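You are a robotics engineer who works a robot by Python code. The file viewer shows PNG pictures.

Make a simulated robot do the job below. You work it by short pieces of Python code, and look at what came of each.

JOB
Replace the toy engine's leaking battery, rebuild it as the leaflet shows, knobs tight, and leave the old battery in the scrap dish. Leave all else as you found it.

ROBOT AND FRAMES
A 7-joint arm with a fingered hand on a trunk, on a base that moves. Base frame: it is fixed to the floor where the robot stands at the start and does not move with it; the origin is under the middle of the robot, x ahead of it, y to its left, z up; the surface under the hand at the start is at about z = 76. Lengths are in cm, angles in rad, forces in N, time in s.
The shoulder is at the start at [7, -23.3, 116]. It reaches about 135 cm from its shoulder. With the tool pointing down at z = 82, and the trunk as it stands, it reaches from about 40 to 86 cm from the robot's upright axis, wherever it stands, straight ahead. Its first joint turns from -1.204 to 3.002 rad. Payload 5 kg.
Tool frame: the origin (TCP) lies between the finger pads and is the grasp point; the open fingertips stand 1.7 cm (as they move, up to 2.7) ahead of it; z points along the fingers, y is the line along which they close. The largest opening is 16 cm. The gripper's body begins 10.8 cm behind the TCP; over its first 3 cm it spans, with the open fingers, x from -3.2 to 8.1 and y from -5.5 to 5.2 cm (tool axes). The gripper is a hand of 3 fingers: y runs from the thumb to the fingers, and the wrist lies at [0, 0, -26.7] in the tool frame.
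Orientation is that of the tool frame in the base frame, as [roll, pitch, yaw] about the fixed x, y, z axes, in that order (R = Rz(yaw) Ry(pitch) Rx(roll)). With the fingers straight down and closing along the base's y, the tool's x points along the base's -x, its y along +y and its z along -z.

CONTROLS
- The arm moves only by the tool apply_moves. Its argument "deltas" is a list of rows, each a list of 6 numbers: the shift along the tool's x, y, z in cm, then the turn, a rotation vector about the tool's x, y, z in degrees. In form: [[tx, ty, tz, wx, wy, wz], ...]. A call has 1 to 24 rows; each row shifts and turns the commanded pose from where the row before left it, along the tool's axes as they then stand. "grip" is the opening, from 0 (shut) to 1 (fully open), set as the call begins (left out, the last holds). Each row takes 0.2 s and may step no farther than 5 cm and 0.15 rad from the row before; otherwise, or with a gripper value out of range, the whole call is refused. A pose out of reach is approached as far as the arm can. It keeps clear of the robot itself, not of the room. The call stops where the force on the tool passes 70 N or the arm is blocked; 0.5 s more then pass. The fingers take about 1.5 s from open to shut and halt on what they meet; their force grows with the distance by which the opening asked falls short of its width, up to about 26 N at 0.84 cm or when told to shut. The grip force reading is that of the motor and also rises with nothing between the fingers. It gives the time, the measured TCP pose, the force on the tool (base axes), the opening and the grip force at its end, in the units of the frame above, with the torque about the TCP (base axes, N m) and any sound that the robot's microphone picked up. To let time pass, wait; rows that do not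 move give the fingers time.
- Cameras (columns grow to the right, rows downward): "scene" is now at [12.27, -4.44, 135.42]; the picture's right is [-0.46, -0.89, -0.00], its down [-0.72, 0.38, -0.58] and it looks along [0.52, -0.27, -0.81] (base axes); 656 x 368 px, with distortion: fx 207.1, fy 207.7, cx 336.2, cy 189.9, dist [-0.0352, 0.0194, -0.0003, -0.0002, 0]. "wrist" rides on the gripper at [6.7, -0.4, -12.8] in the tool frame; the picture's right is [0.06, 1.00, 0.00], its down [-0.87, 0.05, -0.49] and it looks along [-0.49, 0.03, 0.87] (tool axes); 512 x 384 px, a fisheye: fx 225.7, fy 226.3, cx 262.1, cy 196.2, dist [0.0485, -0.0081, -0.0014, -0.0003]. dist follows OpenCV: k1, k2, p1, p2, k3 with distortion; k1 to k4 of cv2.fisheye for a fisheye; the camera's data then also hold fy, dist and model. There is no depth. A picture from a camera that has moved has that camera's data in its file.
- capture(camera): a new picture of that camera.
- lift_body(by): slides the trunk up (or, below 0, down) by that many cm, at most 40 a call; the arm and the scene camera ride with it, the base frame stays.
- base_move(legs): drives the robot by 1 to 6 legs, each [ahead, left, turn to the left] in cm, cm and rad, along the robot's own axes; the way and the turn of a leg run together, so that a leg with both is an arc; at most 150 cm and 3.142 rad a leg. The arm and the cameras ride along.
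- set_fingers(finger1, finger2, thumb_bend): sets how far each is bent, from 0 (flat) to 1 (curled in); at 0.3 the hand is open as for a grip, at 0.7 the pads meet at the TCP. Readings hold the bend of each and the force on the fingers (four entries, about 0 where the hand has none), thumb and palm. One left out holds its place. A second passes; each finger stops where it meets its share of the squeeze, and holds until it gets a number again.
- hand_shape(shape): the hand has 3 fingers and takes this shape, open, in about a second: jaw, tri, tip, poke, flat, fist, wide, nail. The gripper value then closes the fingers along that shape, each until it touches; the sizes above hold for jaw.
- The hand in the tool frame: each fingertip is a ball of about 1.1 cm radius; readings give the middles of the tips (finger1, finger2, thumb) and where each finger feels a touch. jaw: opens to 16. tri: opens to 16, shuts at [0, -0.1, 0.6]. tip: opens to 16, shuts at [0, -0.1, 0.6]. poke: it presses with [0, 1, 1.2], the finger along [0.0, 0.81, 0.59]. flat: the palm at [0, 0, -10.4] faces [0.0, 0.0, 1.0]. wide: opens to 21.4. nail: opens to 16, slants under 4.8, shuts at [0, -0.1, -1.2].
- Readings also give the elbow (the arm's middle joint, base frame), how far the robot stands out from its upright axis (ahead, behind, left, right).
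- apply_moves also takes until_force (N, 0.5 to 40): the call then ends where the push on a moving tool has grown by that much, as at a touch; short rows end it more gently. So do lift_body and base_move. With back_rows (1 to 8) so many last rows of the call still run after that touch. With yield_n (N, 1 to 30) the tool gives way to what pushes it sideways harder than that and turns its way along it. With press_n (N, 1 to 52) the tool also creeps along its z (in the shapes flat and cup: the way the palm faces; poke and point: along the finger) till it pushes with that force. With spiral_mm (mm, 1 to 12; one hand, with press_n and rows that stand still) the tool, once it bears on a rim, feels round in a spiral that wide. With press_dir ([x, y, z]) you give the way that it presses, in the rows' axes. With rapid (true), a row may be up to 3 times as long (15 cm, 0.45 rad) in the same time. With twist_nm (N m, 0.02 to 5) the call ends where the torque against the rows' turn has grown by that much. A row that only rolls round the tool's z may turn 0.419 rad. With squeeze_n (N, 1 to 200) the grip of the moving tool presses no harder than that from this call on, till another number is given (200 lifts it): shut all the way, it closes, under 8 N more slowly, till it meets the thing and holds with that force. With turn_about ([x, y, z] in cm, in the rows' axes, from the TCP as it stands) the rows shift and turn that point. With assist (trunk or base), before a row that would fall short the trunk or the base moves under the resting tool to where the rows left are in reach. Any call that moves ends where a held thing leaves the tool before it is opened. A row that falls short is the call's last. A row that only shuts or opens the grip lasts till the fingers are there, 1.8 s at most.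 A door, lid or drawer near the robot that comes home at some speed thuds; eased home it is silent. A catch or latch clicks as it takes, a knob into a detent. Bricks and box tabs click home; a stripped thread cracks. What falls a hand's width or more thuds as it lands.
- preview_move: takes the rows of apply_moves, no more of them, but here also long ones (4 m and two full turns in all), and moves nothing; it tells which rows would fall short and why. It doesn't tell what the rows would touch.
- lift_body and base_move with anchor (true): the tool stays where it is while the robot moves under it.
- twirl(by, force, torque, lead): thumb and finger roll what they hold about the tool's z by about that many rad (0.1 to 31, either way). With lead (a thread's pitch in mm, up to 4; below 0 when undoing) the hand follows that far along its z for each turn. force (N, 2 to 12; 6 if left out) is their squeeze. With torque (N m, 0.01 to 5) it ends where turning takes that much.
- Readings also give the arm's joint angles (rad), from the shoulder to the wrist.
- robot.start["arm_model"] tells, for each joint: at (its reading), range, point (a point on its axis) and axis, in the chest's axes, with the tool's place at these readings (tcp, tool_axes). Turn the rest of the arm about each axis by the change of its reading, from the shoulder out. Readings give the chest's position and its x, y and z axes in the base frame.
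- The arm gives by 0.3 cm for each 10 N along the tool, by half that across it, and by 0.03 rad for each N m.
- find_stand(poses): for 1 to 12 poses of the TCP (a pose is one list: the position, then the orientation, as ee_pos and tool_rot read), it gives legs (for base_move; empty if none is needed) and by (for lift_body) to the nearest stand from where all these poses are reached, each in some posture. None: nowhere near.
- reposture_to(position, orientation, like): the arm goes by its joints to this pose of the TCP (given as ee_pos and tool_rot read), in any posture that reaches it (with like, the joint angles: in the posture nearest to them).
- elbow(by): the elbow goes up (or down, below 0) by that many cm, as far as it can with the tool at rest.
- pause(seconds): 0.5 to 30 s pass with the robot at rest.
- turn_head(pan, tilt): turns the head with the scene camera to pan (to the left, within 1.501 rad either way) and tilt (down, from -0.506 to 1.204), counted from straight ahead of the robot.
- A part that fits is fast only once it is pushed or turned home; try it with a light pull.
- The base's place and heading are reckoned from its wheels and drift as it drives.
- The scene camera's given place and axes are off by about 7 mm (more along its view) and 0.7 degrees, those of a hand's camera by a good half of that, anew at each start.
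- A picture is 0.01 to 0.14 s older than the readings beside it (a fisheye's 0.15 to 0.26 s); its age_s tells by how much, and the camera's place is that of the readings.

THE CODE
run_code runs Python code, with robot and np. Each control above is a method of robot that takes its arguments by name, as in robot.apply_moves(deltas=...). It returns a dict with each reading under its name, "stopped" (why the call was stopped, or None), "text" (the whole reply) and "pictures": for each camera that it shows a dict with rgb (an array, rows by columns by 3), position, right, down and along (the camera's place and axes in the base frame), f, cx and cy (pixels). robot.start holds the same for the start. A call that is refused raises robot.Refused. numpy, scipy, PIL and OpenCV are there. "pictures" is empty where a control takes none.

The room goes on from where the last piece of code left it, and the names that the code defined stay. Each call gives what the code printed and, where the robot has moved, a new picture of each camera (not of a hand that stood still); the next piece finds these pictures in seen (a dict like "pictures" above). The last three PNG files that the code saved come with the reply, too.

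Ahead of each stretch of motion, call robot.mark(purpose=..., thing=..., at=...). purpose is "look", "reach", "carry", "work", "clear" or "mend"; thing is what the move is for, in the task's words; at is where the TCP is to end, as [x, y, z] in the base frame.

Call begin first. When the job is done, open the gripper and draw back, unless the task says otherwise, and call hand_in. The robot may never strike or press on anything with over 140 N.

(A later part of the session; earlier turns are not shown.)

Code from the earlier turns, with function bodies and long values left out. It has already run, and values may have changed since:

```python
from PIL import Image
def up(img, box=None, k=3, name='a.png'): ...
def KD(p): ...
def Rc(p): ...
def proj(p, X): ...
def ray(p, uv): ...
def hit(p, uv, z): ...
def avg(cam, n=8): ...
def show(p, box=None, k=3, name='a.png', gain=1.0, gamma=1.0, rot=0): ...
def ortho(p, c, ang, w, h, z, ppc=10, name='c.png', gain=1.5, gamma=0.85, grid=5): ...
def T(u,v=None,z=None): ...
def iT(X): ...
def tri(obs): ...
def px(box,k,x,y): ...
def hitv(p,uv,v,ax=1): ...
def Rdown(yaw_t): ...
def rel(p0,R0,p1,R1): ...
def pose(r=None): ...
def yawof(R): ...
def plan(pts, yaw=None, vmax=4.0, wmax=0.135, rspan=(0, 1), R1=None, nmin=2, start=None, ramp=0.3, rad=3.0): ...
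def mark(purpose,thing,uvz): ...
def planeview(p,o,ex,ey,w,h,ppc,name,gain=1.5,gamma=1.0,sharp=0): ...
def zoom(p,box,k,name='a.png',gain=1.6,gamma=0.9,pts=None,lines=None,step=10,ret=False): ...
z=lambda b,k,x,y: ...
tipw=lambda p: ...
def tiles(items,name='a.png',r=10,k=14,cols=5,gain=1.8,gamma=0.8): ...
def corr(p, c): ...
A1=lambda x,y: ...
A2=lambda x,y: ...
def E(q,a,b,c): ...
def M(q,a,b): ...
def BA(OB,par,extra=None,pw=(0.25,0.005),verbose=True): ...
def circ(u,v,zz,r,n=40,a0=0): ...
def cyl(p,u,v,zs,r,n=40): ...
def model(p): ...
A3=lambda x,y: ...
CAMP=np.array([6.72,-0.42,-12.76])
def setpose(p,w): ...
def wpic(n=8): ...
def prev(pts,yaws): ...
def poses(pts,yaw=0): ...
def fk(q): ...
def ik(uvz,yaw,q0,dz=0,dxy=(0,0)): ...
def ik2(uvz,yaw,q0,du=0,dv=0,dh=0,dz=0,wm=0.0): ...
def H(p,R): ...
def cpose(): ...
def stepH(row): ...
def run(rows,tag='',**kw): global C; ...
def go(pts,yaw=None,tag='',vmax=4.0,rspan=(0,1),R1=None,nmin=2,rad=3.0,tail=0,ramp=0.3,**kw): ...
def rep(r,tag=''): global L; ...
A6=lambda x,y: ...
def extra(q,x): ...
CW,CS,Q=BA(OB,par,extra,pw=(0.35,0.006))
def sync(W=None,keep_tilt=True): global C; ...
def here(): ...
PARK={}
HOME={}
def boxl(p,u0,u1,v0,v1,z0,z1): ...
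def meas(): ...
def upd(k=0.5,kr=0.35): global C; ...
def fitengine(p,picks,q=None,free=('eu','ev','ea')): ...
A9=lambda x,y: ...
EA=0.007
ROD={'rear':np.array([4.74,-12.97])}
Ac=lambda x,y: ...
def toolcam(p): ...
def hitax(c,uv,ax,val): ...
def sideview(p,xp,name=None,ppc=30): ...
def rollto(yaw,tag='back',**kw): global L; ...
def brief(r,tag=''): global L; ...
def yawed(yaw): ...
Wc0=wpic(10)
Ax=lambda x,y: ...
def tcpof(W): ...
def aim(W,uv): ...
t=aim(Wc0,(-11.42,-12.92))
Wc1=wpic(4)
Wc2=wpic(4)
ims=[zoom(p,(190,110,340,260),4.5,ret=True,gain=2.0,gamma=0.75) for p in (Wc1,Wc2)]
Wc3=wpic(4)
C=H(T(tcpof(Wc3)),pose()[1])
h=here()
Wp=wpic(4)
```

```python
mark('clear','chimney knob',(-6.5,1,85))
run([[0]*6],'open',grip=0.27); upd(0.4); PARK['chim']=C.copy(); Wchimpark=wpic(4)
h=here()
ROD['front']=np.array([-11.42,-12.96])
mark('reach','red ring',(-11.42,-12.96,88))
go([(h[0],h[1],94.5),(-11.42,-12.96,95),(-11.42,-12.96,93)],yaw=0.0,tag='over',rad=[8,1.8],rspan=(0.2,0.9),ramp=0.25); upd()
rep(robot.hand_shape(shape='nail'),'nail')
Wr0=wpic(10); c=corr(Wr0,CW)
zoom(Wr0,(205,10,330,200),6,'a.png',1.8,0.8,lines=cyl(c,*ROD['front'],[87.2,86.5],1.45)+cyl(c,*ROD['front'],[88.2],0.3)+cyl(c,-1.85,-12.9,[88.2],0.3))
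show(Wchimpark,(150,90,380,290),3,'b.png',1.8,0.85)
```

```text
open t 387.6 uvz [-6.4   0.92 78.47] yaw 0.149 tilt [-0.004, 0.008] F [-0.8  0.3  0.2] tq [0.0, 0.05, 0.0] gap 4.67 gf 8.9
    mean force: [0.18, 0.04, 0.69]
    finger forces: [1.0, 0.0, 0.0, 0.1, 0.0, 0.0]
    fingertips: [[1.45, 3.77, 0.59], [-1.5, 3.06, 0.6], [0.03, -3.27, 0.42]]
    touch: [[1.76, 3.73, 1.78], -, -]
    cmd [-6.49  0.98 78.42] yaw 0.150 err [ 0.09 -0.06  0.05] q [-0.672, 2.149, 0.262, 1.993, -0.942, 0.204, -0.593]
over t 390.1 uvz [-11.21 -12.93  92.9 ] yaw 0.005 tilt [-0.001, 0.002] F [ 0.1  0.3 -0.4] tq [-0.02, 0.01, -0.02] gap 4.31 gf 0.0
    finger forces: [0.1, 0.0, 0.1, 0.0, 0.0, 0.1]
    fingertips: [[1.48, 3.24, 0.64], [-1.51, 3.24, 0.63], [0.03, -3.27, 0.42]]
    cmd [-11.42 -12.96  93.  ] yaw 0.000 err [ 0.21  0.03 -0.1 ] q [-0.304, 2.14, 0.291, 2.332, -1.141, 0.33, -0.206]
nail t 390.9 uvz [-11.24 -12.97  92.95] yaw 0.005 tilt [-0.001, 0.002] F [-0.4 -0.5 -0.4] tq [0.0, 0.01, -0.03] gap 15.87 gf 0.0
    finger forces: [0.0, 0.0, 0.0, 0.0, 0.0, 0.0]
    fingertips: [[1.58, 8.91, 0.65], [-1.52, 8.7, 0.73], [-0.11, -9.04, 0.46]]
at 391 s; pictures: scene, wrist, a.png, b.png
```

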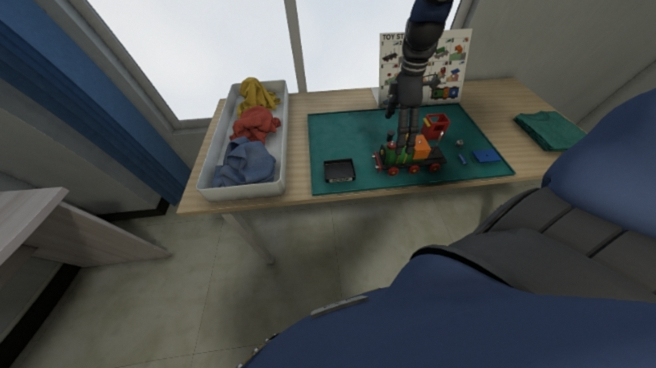

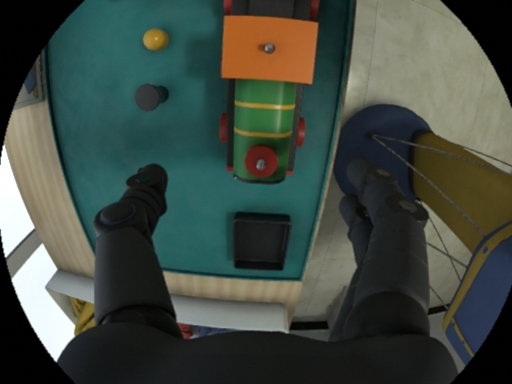

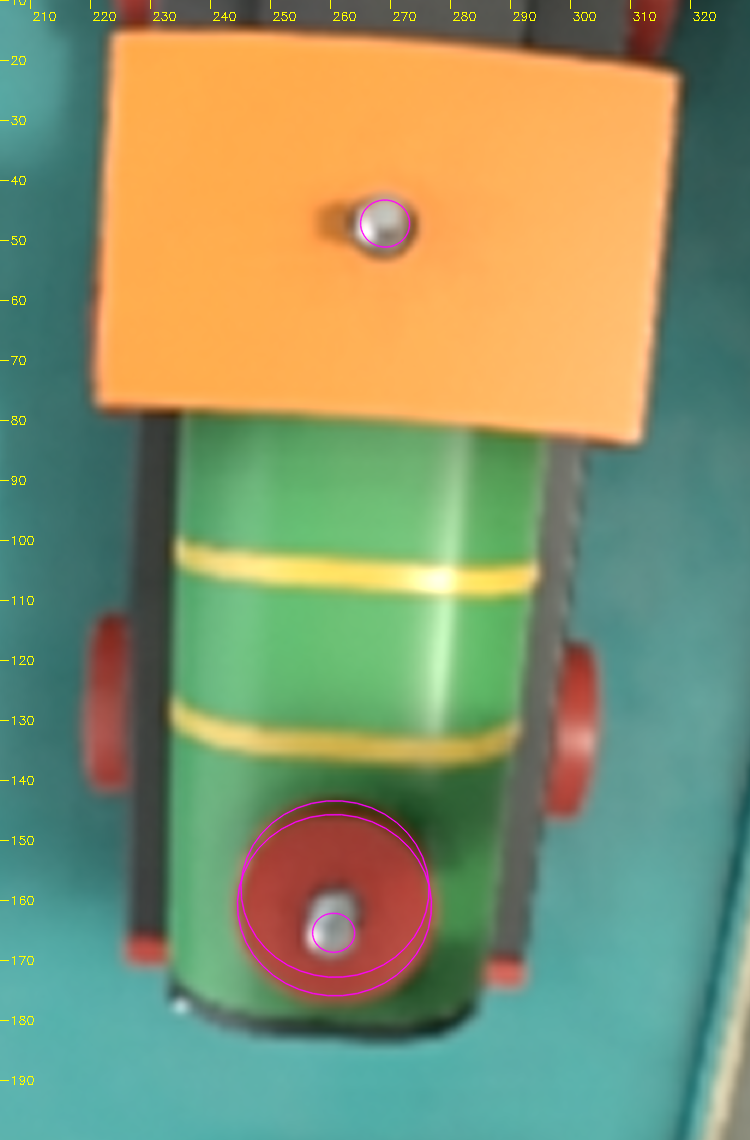

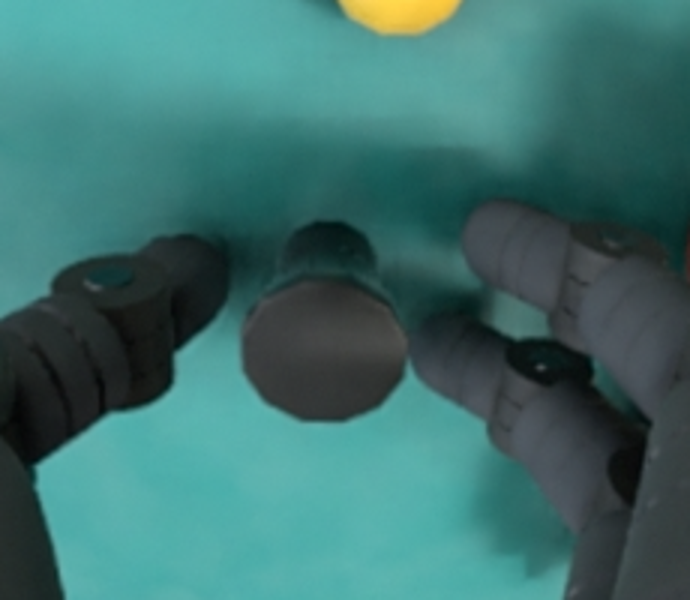

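```python
t=aim(Wr0,(-11.47,-12.96)); print(t); ROD['front']=t.copy(); ROD['mid']=aim(Wr0,(-1.85,-12.9))
go([(t[0],t[1],90)],yaw=0.0,tag='down',vmax=0.4,grip=0.25,tail=1); upd()
Wr1=wpic(6); c=corr(Wr1,CW)
zoom(Wr1,(170,110,360,260),6,'a.png',2.0,0.75,lines=cyl(c,*ROD['front'],[87.2,86.5],1.5),pts=proj(c,tipw(Wr1)))
Image.fromarray(np.hstack([sideview(Wr1,0.95),sideview(Wr1,2.45)])).save('b.png')
```

```text
[-11.57 -12.95]
down t 393.6 uvz [-11.7  -13.06  89.97] yaw -0.001 tilt [-0.003, 0.002] F [ 0.9 -0.2 -0.4] tq [-0.01, -0.01, 0.01] gap 4.02 gf 0.0
    finger forces: [0.0, 0.0, 0.0, 0.0, 0.0, 0.0]
    fingertips: [[1.53, 2.98, -1.27], [-1.53, 3.07, -1.22], [0.03, -3.35, -1.28]]
    cmd [-11.57 -12.95  90.  ] yaw 0.000 err [-0.13 -0.11 -0.03] q [-0.374, 2.129, 0.298, 2.337, -1.115, 0.274, -0.19]
at 394 s; pictures: scene, wrist, a.png, b.png
```

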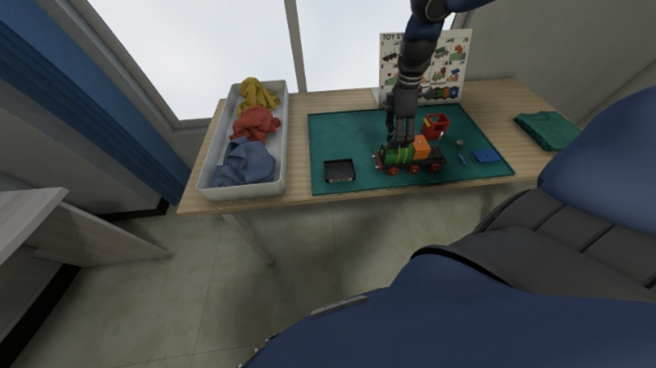

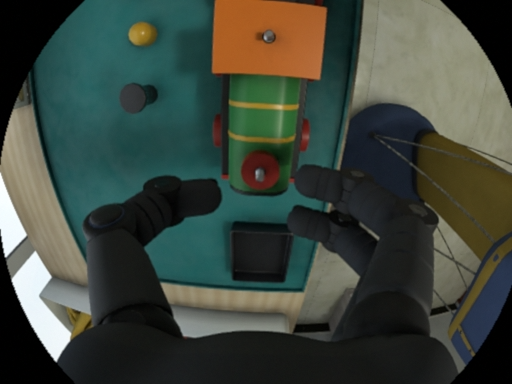

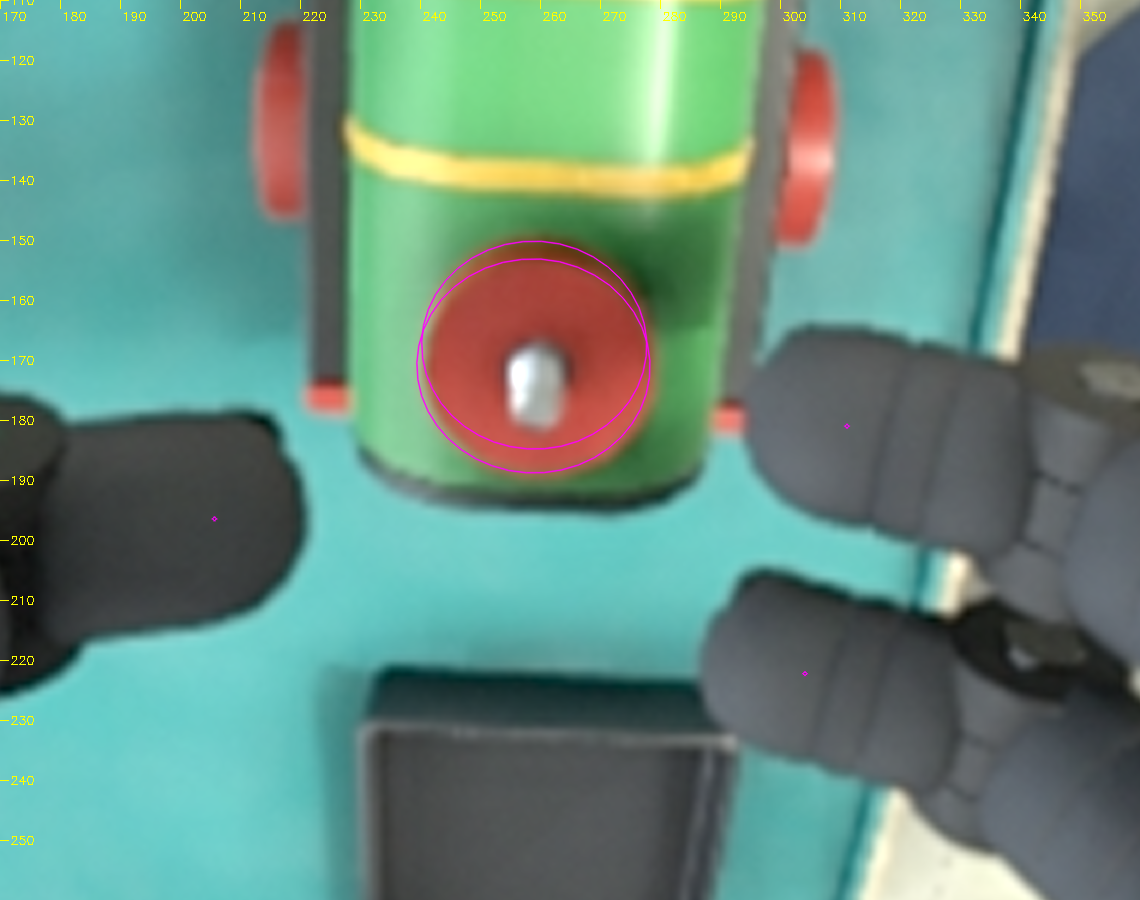

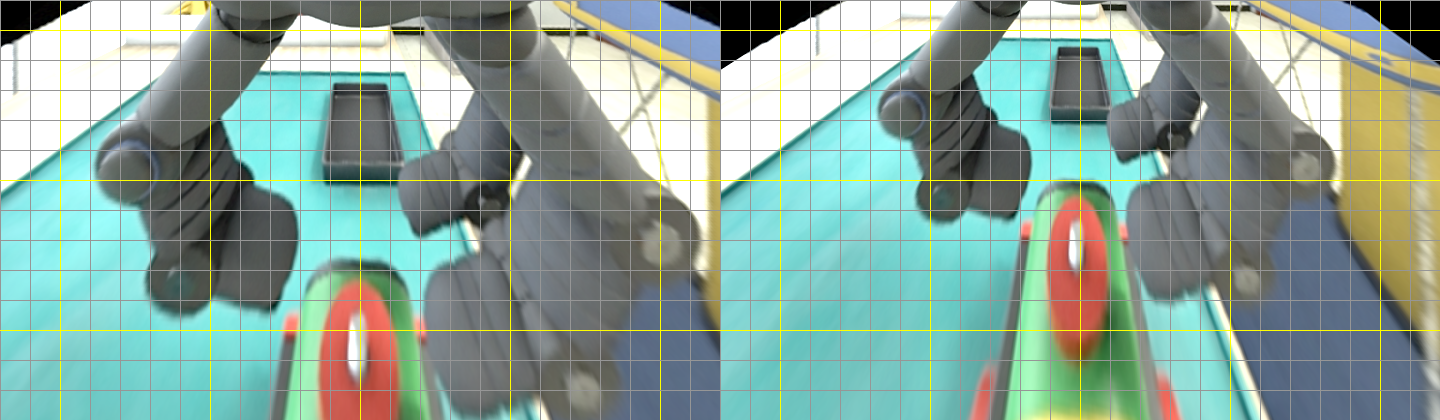

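```python
t=aim(Wr1,(-11.58,-13.0)); print(t); ROD['front']=t.copy()
go([(t[0],t[1],87.2)],yaw=0.0,tag='down',vmax=0.9,grip=0.22); upd()
go([(t[0],t[1],85.7)],tag='touch',vmax=0.2,ramp=0.01,until_force=3)
Wr2=wpic(6); c=corr(Wr2,CW)
zoom(Wr2,(170,110,360,260),6,'a.png',2.0,0.75,lines=cyl(c,*ROD['front'],[87.3,86.55],1.5),pts=proj(c,tipw(Wr2)))
```

```text
[-11.53 -12.99]
down t 395.1 uvz [-11.57 -13.02  87.27] yaw -0.001 tilt [-0.003, 0.002] F [ 1.   1.1 -0.2] tq [-0.01, 0.01, -0.01] gap 3.54 gf 0.0
    finger forces: [0.0, 0.0, 0.0, 0.1, 0.0, 0.0]
    fingertips: [[1.55, 2.8, -1.18], [-1.46, 2.78, -1.18], [-0.02, -2.96, -1.19]]
    cmd [-11.53 -12.99  87.2 ] yaw 0.000 err [-0.03 -0.03  0.07] q [-0.424, 2.122, 0.29, 2.337, -1.087, 0.222, -0.188]
touch t 397.2 uvz [-11.44 -12.99  85.78] yaw -0.001 tilt [-0.001, 0.002] F [ 0.1 -0.7  0.9] tq [-0.01, 0.03, -0.01] gap 3.54 gf 0.0
    finger forces: [0.9, 0.0, 0.0, 0.1, 0.1, 0.0]
    fingertips: [[1.55, 2.8, -1.18], [-1.46, 2.78, -1.18], [-0.02, -2.96, -1.19]]
    touch: [[1.41, 2.24, -0.12], -, -]
    cmd [-11.53 -12.99  85.7 ] yaw -0.000 err [0.1  0.   0.08] q [-0.457, 2.121, 0.284, 2.334, -1.068, 0.192, -0.19]
at 397 s; pictures: scene, wrist, a.png
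```

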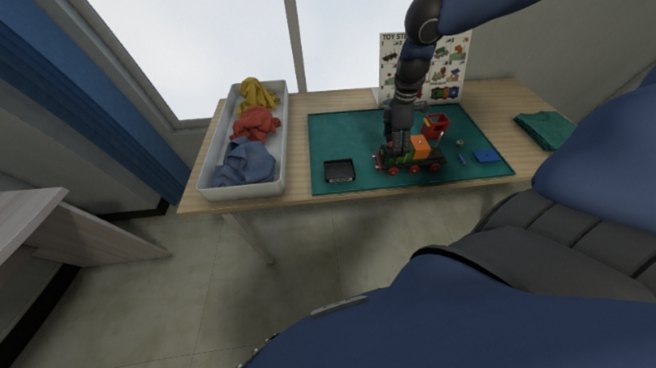

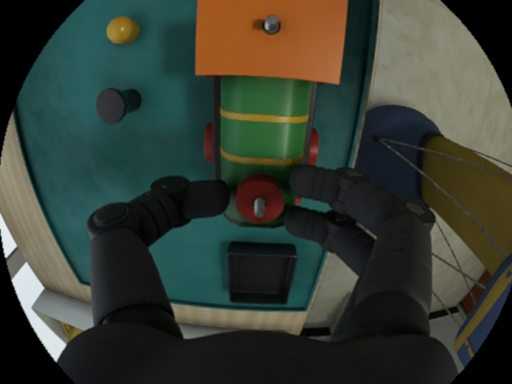

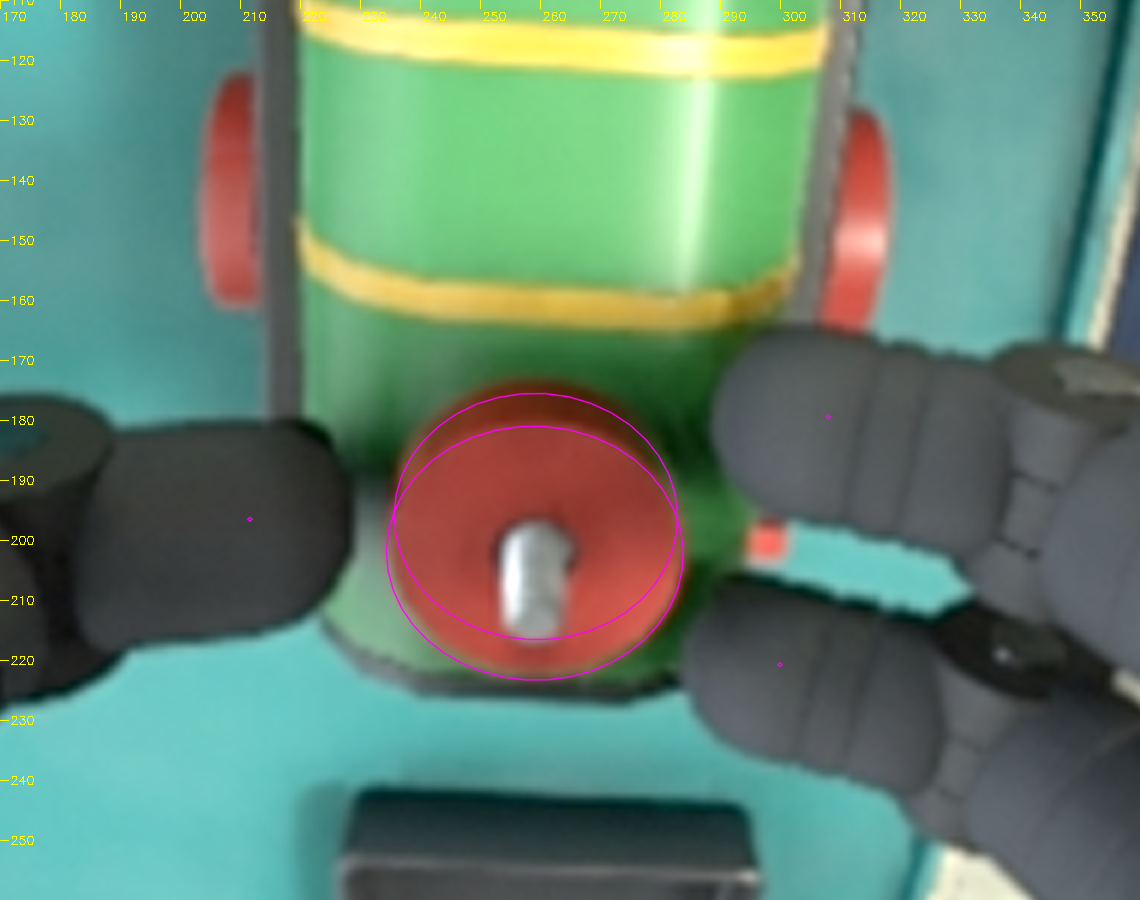

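```python
run([[0,0,-0.3,0,0,0],[0,0,-0.25,0,0,0]]+[[0]*6]*7,'grip',grip=0.0,squeeze_n=6); upd(0.3)
Wring=wpic(6); c=corr(Wring,CW); HOME['ring']=C.copy()
zoom(Wring,(170,110,360,260),6,'a.png',2.0,0.75,pts=proj(c,tipw(Wring)))
```

```text
grip t 399.2 uvz [-11.51 -12.97  86.28] yaw -0.001 tilt [-0.003, 0.002] F [1.6 0.7 0.1] tq [0.02, -0.04, -0.03] gap 2.07 gf 4.6
    mean force: [-0.01, 0.03, 0.63]
    finger forces: [2.3, 1.2, 0.1, 0.1, 3.4, 0.0]
    fingertips: [[1.51, 2.04, -1.15], [-1.46, 1.89, -1.24], [-0.01, -2.26, -1.33]]
    touch: [[1.02, 1.19, -1.05], [-1.0, 1.22, -1.07], [0.11, -1.47, -1.11]]
    cmd [-11.53 -12.99  86.25] yaw -0.000 err [0.02 0.02 0.03] q [-0.445, 2.121, 0.286, 2.334, -1.075, 0.202, -0.192]
at 399 s; pictures: scene, wrist, a.png
```

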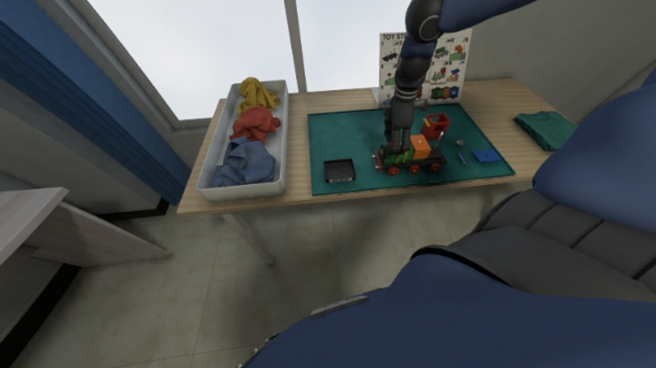

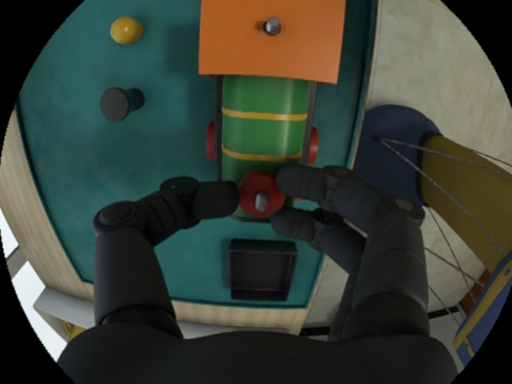

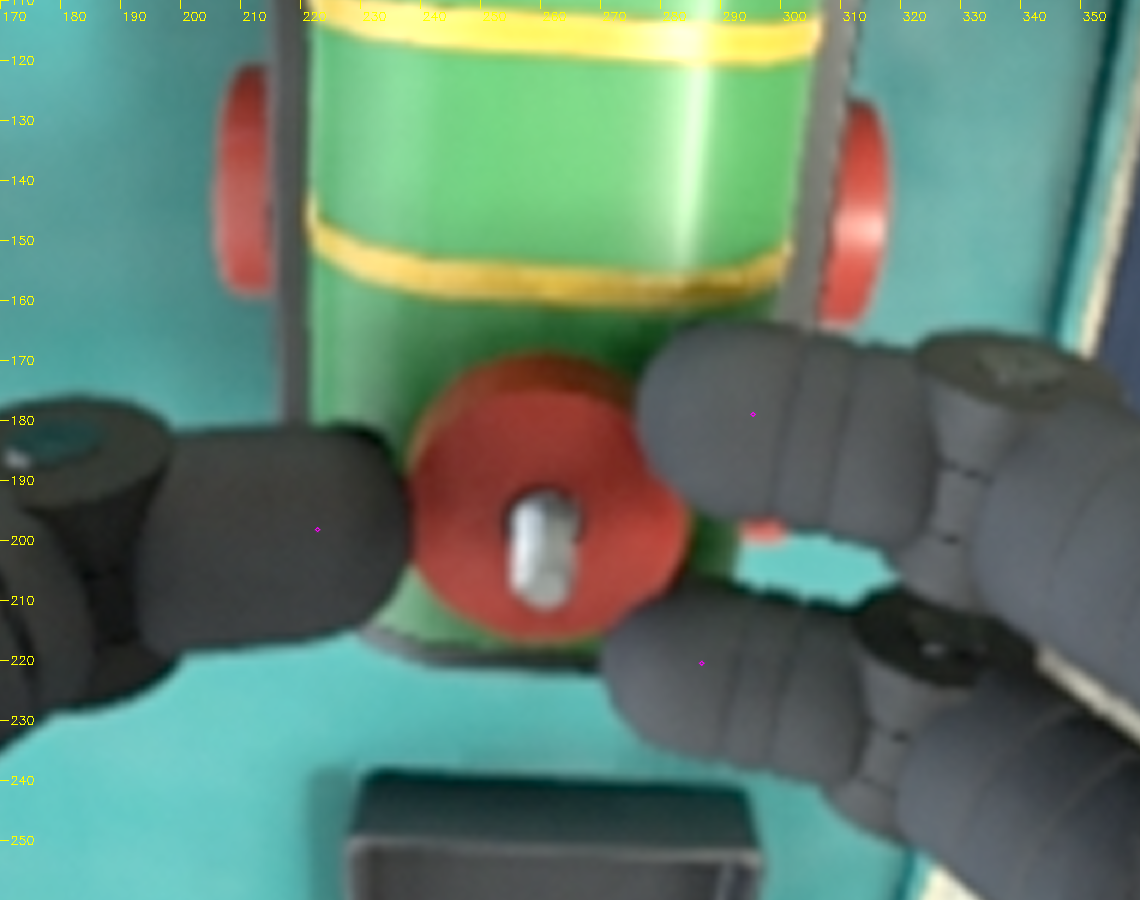

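```python
h=here()
mark('carry','red ring to the mat',(-14,3,76.4))
r=go([(h[0],h[1],89)],tag='lift',vmax=0.8,ramp=0.35)
Wring2=wpic(4); zoom(Wring2,(200,130,320,240),6,'a.png',2.0,0.75)
if r['grip_force']>2 and r['finger_gap']>1.7:
    go([(h[0]-0.3,h[1]+0.5,91.5),(-14,3,90),(-14,3,77.5)],tag='carry',rad=[1.5,7],vmax=3.0); upd()
    go([(-14,3,75.6)],tag='set',vmax=0.25,ramp=0.01,until_force=3)
    Wp=wpic(4); zoom(Wp,(200,130,320,240),6,'b.png',2.0,0.75)
```

```text
lift t 400.7 uvz [-11.38 -13.13  89.  ] yaw -0.001 tilt [-0.003, 0.002] F [0.6 0.1 0.4] tq [0.02, 0.01, 0.02] gap 2.02 gf 6.2
    finger forces: [3.6, 1.4, 0.0, 0.0, 4.6, 0.1]
    fingertips: [[1.51, 2.04, -1.15], [-1.46, 1.89, -1.24], [-0.01, -2.26, -1.33]]
    touch: [[1.17, 1.23, -0.79], [-0.91, 1.21, -0.96], [0.17, -1.37, -1.06]]
    cmd [-11.52 -12.99  89.  ] yaw -0.001 err [ 0.14 -0.14  0.  ] q [-0.386, 2.126, 0.288, 2.337, -1.103, 0.255, -0.192]
carry t 403.7 uvz [-13.99   2.94  77.49] yaw -0.001 tilt [-0.001, 0.002] F [-1.3  0.4 -0.4] tq [0.03, 0.0, 0.0] gap 1.97 gf 5.9
    finger forces: [4.5, 1.4, 0.1, 0.0, 5.5, 0.0]
    fingertips: [[1.51, 2.04, -1.15], [-1.46, 1.89, -1.24], [-0.01, -2.34, -1.31]]
    touch: [[1.01, 1.18, -0.78], [-0.9, 1.14, -1.09], [0.09, -1.44, -1.09]]
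    cmd [-14.    3.   77.5] yaw -0.001 err [ 0.01 -0.06 -0.01] q [-0.812, 2.278, 0.372, 1.953, -0.883, 0.23, -0.325]
set t 405.4 uvz [-14.01   2.98  76.48] yaw -0.001 tilt [-0.003, 0.002] F [-0.5  0.4  0.1] tq [0.0, 0.01, 0.01] gap 1.97 gf 6.1
    finger forces: [4.7, 2.5, 0.0, 0.0, 5.9, 0.1]
    fingertips: [[1.51, 2.04, -1.15], [-1.5, 1.76, -1.2], [-0.01, -2.36, -1.34]]
    touch: [[1.08, 1.2, -0.62], [-1.0, 1.45, -0.84], [0.12, -1.43, -1.05]]
    stopped in row 6: the force on the tool changed by as much as was asked; the commanded pose now lies on the row's line, as far along as the tool got
    cmd [-14.     2.99  76.48] yaw -0.001 err [-0.01 -0.01 -0.  ] q [-0.829, 2.278, 0.37, 1.95, -0.871, 0.22, -0.325]
at 405 s; pictures: scene, wrist, a.png, b.png
```

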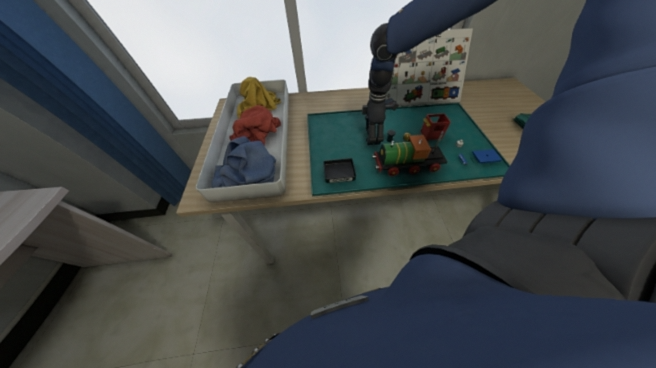

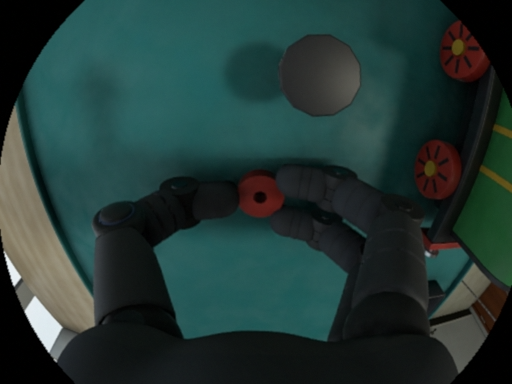

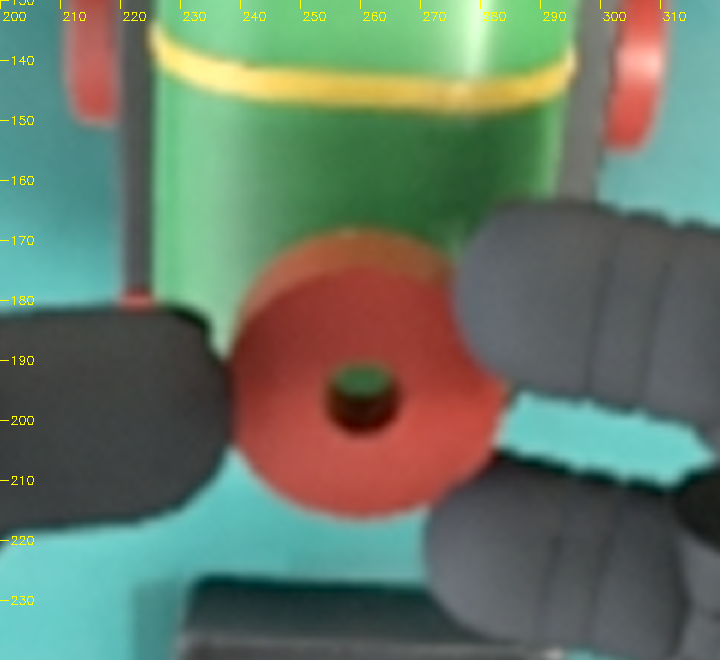

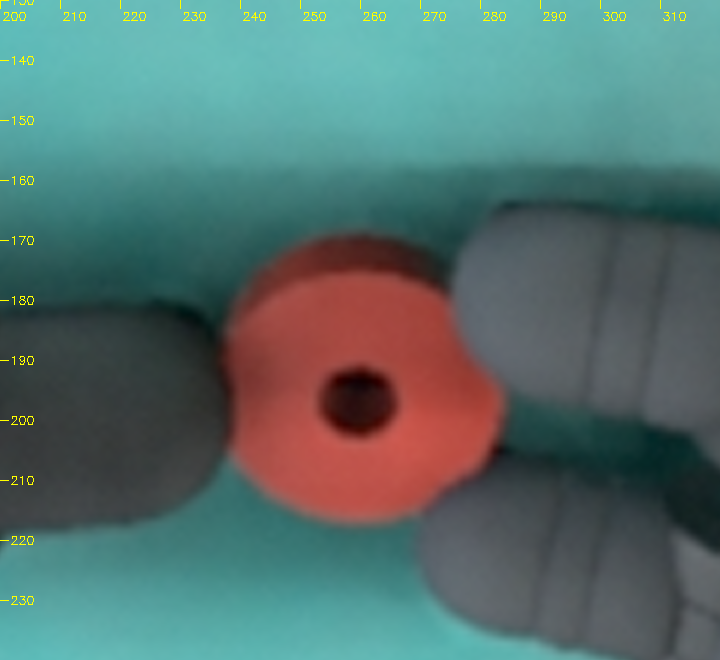

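```python
mark('clear','red ring',(-14,3,82))
run([[0]*6],'open',grip=0.2); upd(0.4); PARK['ring']=C.copy(); Wringpark=wpic(4)
h=here()
go([(h[0],h[1],81.5)],tag='up',vmax=2.5,ramp=0.4)
mark('reach','orange tank',(-1.85,-12.9,86))
go([(h[0],h[1],94),(-1.85,-12.92,95),(-1.85,-12.92,92.5)],yaw=EA,tag='over',rad=[7,2],ramp=0.25,grip=0.58,vmax=3.2); upd()
Wt0=wpic(8); c=corr(Wt0,CW)
zoom(Wt0,(190,60,340,270),5,'a.png',1.8,0.8,lines=cyl(c,-1.85,-12.92,[88.2],0.3)+boxl(c,-4.42,0.72,-16.6,-9.24,87.17,87.17)+cyl(c,*ROD['front'],[86.5,88.3],0.35)+cyl(c,*ROD['rear'],[80.8,90.9],0.35))
zoom(Wringpark,(200,130,320,240),4,'b.png',2.0,0.75)
```

```text
open t 406.9 uvz [-14.     2.97  76.5 ] yaw -0.001 tilt [-0.003, 0.002] F [-0.2 -0.6  1.8] tq [0.04, 0.01, 0.0] gap 3.42 gf 0.1
    mean force: [0.23, 0.09, 0.71]
    finger forces: [0.0, 1.5, 0.0, 0.1, 0.0, 0.1]
    fingertips: [[1.54, 2.6, -1.16], [-1.55, 2.9, -1.2], [-0.08, -2.83, -1.27]]
    touch: [-, [-1.44, 2.33, -0.14], -]
    cmd [-14.     2.99  76.48] yaw -0.001 err [-0.01 -0.02  0.02] q [-0.827, 2.279, 0.37, 1.95, -0.871, 0.22, -0.325]
up t 408.0 uvz [-14.01   3.09  81.49] yaw -0.001 tilt [-0.003, 0.002] F [-0.4 -0.1  0.2] tq [-0.03, -0.04, 0.03] gap 3.29 gf 0.1
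    finger forces: [0.0, 0.1, 0.0, 0.0, 0.0, 0.0]
    fingertips: [[1.54, 2.6, -1.16], [-1.56, 2.66, -1.22], [-0.08, -2.83, -1.27]]
    cmd [-14.     2.98  81.5 ] yaw -0.001 err [-0.    0.11 -0.01] q [-0.738, 2.281, 0.365, 1.965, -0.92, 0.279, -0.326]
over t 411.1 uvz [ -1.78 -13.    92.59] yaw 0.007 tilt [0.001, -0.004] F [-0.4  0.2  0. ] tq [0.0, 0.0, 0.02] gap 9.3 gf 0.1
    finger forces: [0.0, 0.1, 0.0, 0.0, 0.0, 0.0]
    fingertips: [[1.49, 5.69, 0.6], [-1.48, 5.71, 0.56], [-0.05, -5.79, 0.54]]
    cmd [ -1.85 -12.92  92.5 ] yaw 0.007 err [ 0.07 -0.08  0.09] q [-0.04, 2.059, -0.009, 2.288, -1.204, 0.326, -0.429]
at 411 s; pictures: scene, wrist, a.png, b.png
```

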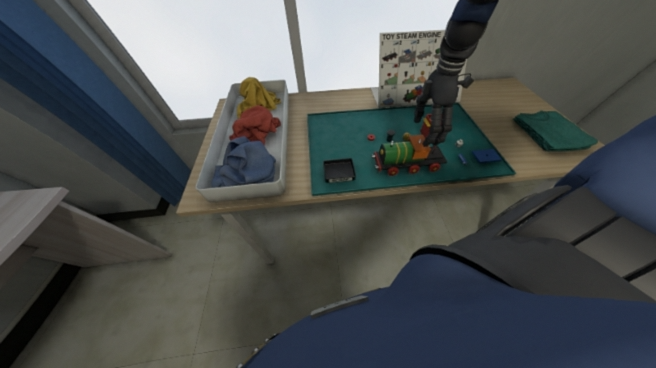

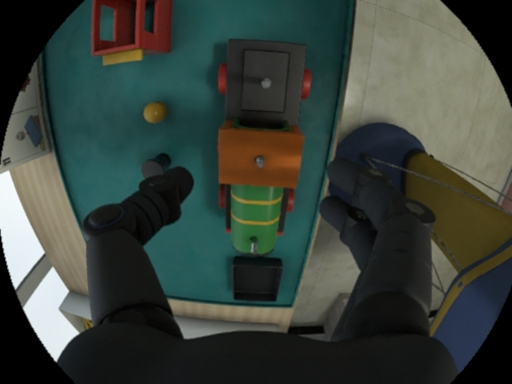

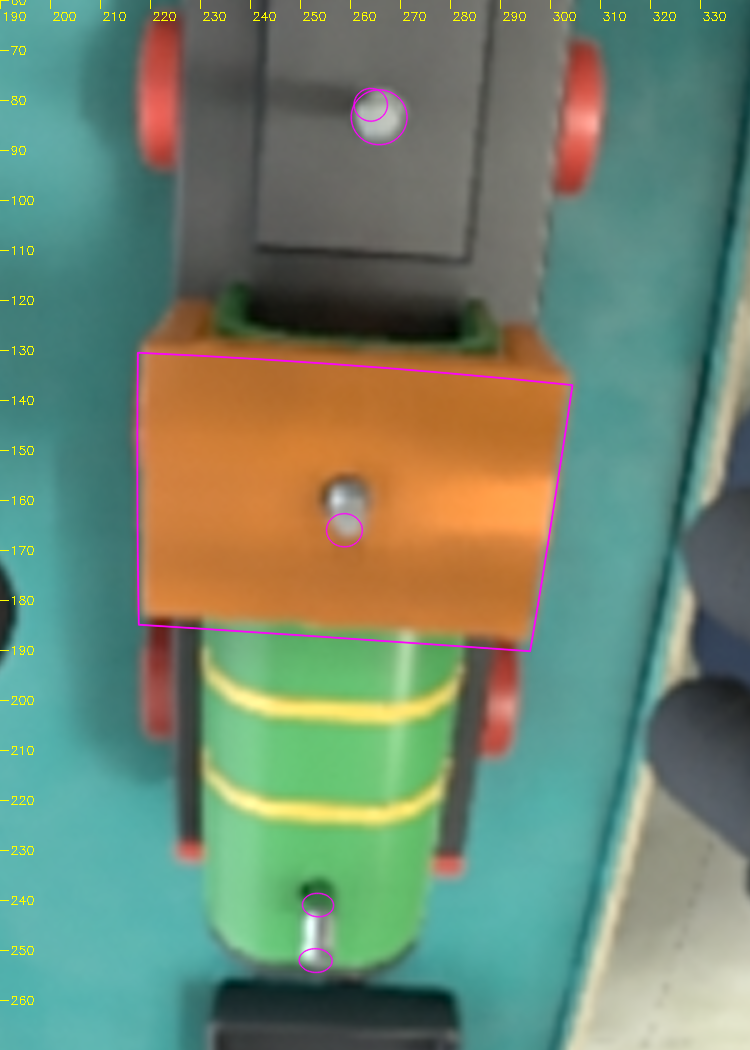

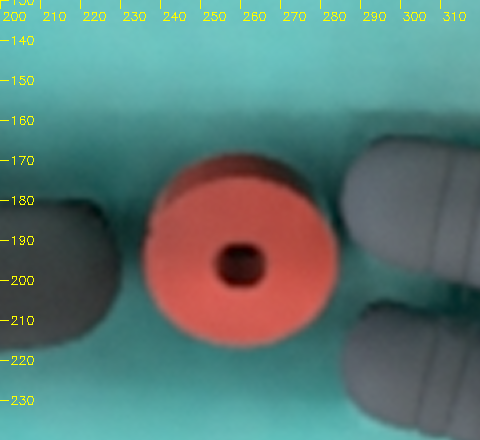

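```python
t=aim(Wt0,(-1.68,-12.94)); print(t); ROD['mid']=t.copy()
go([(t[0],t[1],91),(t[0],t[1],86.2)],yaw=EA,tag='down',vmax=1.8,rad=0.7,grip=0.56); upd()
run([[0]*6],'grip',grip=0.0,squeeze_n=10); upd(0.3)
Wtank=wpic(); HOME['tank']=C.copy(); h=here()
mark('carry','orange tank to the mat',(-22.5,2,80))
r=go([(h[0],h[1],88.7)],tag='lift',vmax=0.6,ramp=0.3,until_force=7)
Wtank2=wpic(6)
Image.fromarray(np.hstack([zoom(p,(180,60,340,300),4,ret=True,gain=1.8,gamma=0.8) for p in (Wtank,Wtank2)])).save('a.png')
```

```text
[ -1.71 -12.92]
down t 412.6 uvz [ -1.81 -12.96  86.19] yaw 0.007 tilt [0.001, -0.004] F [ 0.2  0.3 -0.4] tq [0.01, 0.0, -0.03] gap 9.1 gf 0.0
    finger forces: [0.1, 0.0, 0.0, 0.1, 0.0, 0.0]
    fingertips: [[1.5, 5.6, 0.6], [-1.6, 5.57, 0.59], [0.01, -5.77, 0.55]]
    cmd [ -1.71 -12.92  86.2 ] yaw 0.007 err [-0.09 -0.04 -0.01] q [-0.147, 2.007, -0.019, 2.288, -1.159, 0.206, -0.428]
grip t 414.1 uvz [ -1.81 -13.01  86.17] yaw 0.007 tilt [0.001, -0.004] F [ 0.8 -2.6 -0.1] tq [-0.01, 0.0, 0.01] gap 6.99 gf 10.6
    mean force: [-0.75, 0.38, -0.24]
    finger forces: [5.3, 5.3, 0.0, 0.0, 8.1, 0.0]
    fingertips: [[1.43, 4.64, 0.41], [-1.48, 4.47, 0.42], [-0.02, -4.58, 0.38]]
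    touch: [[1.59, 3.71, 0.42], [-1.54, 3.63, 0.41], [-0.01, -3.71, 0.44]]
    cmd [ -1.76 -12.94  86.19] yaw 0.007 err [-0.05 -0.06 -0.02] q [-0.147, 2.005, -0.019, 2.29, -1.157, 0.206, -0.426]
lift t 415.8 uvz [ -1.71 -12.86  88.9 ] yaw 0.007 tilt [0.0, -0.004] F [-0.2  0.8  0.2] tq [0.01, 0.0, 0.0] gap 7.0 gf 9.9
    finger forces: [4.5, 4.5, 0.0, 0.0, 9.2, 0.0]
    fingertips: [[1.49, 4.49, 0.46], [-1.48, 4.47, 0.42], [0.0, -4.73, 0.4]]
    touch: [[1.58, 3.69, 0.38], [-1.44, 3.64, 0.5], [0.04, -3.74, 0.45]]
    cmd [ -1.78 -12.96  88.7 ] yaw 0.007 err [0.07 0.1  0.2 ] q [-0.096, 2.026, -0.019, 2.29, -1.18, 0.255, -0.428]
at 416 s; pictures: scene, wrist, a.png
```

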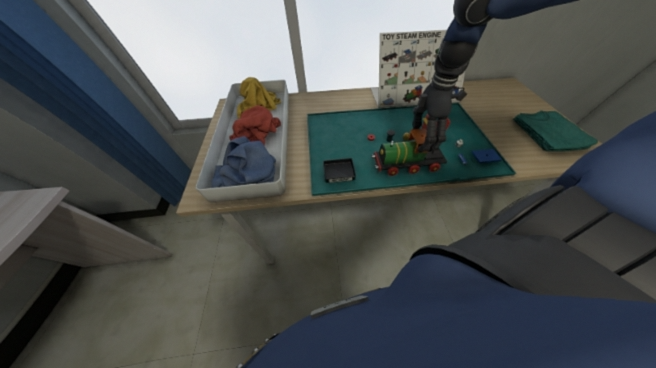

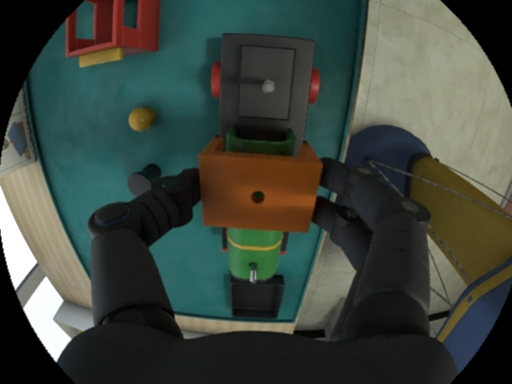

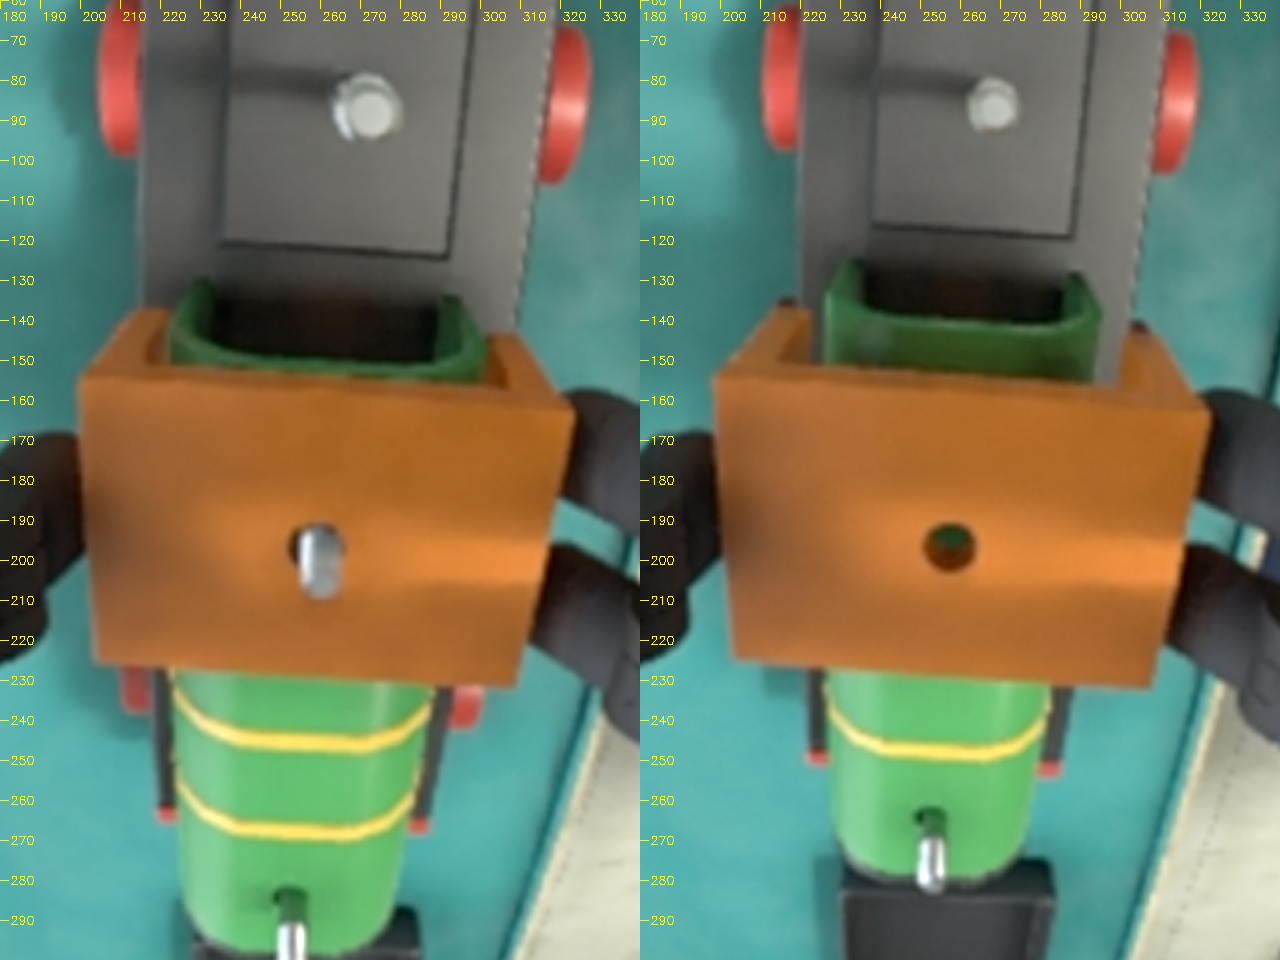

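```python
c=corr(Wtank,CW); Z=lambda x,y:z((180,60),4,x,y)
tu=iT(hit(c,Z(78,377),87.17))[0]; legs=[hitv(c,Z(*q),tu,0) for q in [(137,309),(533,335)]]; print(tu,legs)
lz=float(np.mean([l[2] for l in legs])); setz=76.5+(86.2-lz); print(setz)
h=here()
go([(h[0],h[1],96),(-22.5,2,94),(-22.5,2,setz+1.3)],tag='carry',rad=[3,8],vmax=3.5,ramp=0.25); upd()
go([(-22.5,2,setz-1.2)],tag='set',vmax=0.3,ramp=0.01,until_force=3)
Wp=wpic(4); zoom(Wp,(180,100,340,260),5,'a.png',2.0,0.75)
```

```text
0.8359667294833613 [array([ 0.84, -9.41, 83.39]), array([  0.84, -16.78,  83.1 ])]
79.45824981585169
carry t 419.2 uvz [-22.51   2.22  80.92] yaw 0.007 tilt [0.001, -0.004] F [-0.   0.9 -1.1] tq [0.02, -0.02, -0.04] gap 6.99 gf 10.2
    finger forces: [4.4, 4.6, 0.1, 0.0, 9.0, 0.1]
    fingertips: [[1.49, 4.49, 0.46], [-1.48, 4.47, 0.42], [0.0, -4.73, 0.4]]
    touch: [[1.51, 3.66, 0.38], [-1.56, 3.67, 0.45], [0.04, -3.67, 0.47]]
    cmd [-22.5    2.    80.76] yaw 0.007 err [-0.02  0.22  0.16] q [-0.833, 2.389, 0.475, 1.974, -0.895, 0.278, -0.192]
set t 420.8 uvz [-22.4    2.1   79.94] yaw 0.007 tilt [0.001, -0.004] F [-0.4  0.4  0.5] tq [-0.01, -0.04, 0.02] gap 6.99 gf 10.2
    finger forces: [4.6, 4.5, 0.0, 0.0, 9.3, 0.0]
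    fingertips: [[1.49, 4.49, 0.46], [-1.48, 4.47, 0.42], [0.0, -4.73, 0.4]]
    touch: [[1.51, 3.62, 0.35], [-1.47, 3.68, 0.42], [0.0, -3.64, 0.43]]
    stopped in row 6: the force on the tool changed by as much as was asked; the commanded pose now lies on the row's line, as far along as the tool got
    cmd [-22.5    2.07  79.94] yaw 0.007 err [ 0.1   0.02 -0.  ] q [-0.852, 2.389, 0.471, 1.972, -0.881, 0.262, -0.19]
at 421 s; pictures: scene, wrist, a.png
```

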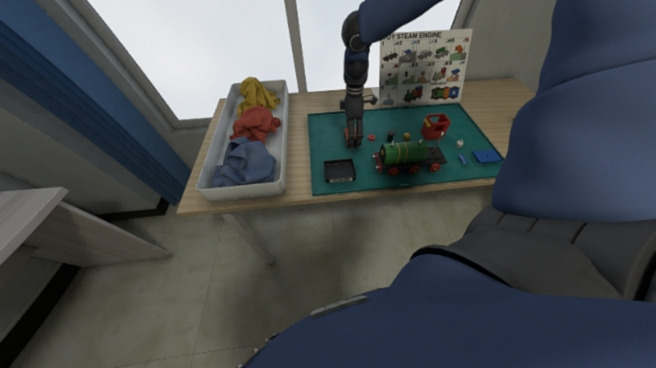

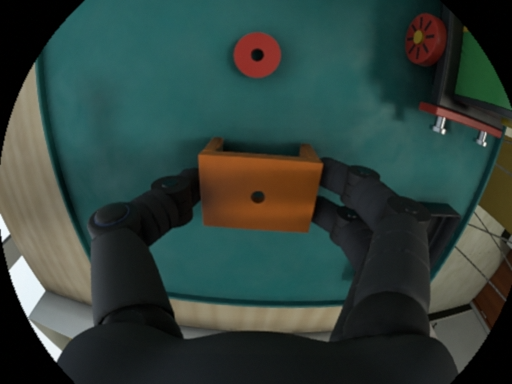

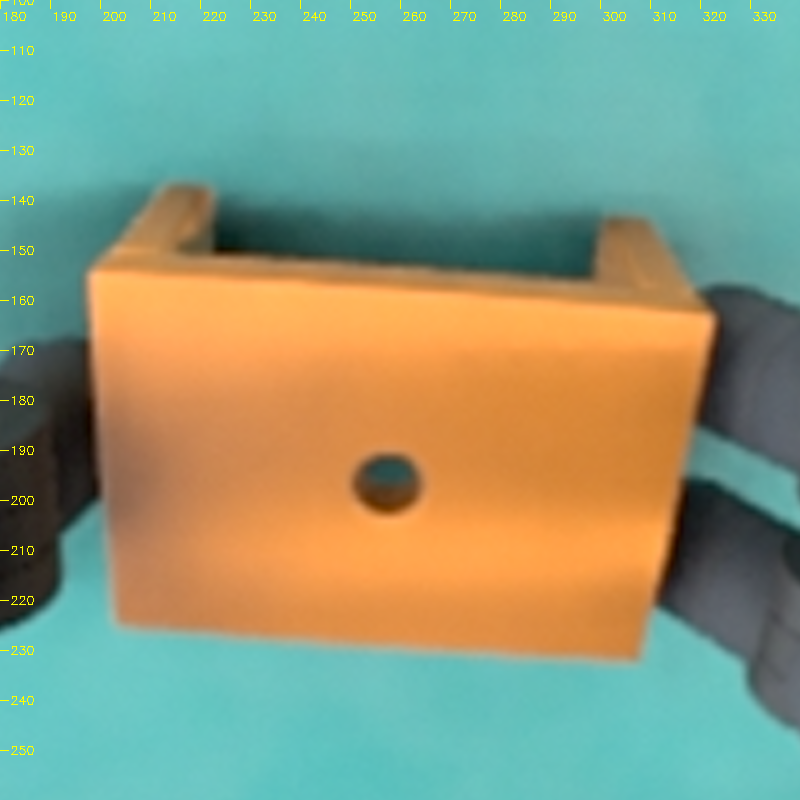

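```python
mark('clear','orange tank',(-22.5,2,86))
run([[0]*6],'open',grip=0.55); upd(0.4); PARK['tank']=C.copy(); Wtankpark=wpic(4)
h=here()
mark('reach','green boiler',(-6.65,-12.95,84.3))
go([(h[0],h[1],94),(-6.65,-12.95,95),(-6.65,-12.95,92)],yaw=EA,tag='over',rad=[8,2.5],ramp=0.25,vmax=3.5); upd()
Wb0=wpic(8); c=corr(Wb0,CW)
zoom(Wb0,(200,50,325,240),6,'a.png',1.8,0.8,lines=cyl(c,*ROD['mid'],[86.55,88.2],0.35)+cyl(c,*ROD['front'],[86.55,88.3],0.35))
zoom(Wtankpark,(180,100,340,260),5,'b.png',2.0,0.75)
```

```text
open t 421.9 uvz [-22.41   2.09  79.96] yaw 0.007 tilt [0.001, -0.004] F [-0.6  1.4  0.6] tq [0.0, 0.04, -0.01] gap 8.72 gf 0.0
    mean force: [0.05, 0.1, 0.09]
    finger forces: [0.0, 0.0, 0.1, 0.1, 0.0, 0.0]
    fingertips: [[1.47, 5.4, 0.61], [-1.49, 5.4, 0.56], [-0.01, -5.52, 0.49]]
    cmd [-22.5    2.07  79.94] yaw 0.007 err [0.09 0.02 0.02] q [-0.852, 2.389, 0.471, 1.972, -0.881, 0.262, -0.19]
over t 425.0 uvz [ -6.5  -12.97  91.83] yaw 0.007 tilt [0.003, 0.001] F [-0.1 -0.7 -0.1] tq [-0.01, 0.01, 0.0] gap 8.81 gf 0.1
    finger forces: [0.0, 0.0, 0.0, 0.0, 0.1, 0.1]
    fingertips: [[1.47, 5.4, 0.61], [-1.49, 5.4, 0.56], [-0.01, -5.52, 0.49]]
    cmd [ -6.65 -12.95  92.  ] yaw 0.007 err [ 0.15 -0.02 -0.17] q [-0.213, 2.047, 0.192, 2.318, -1.216, 0.3, -0.318]
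at 425 s; pictures: scene, wrist, a.png, b.png
```

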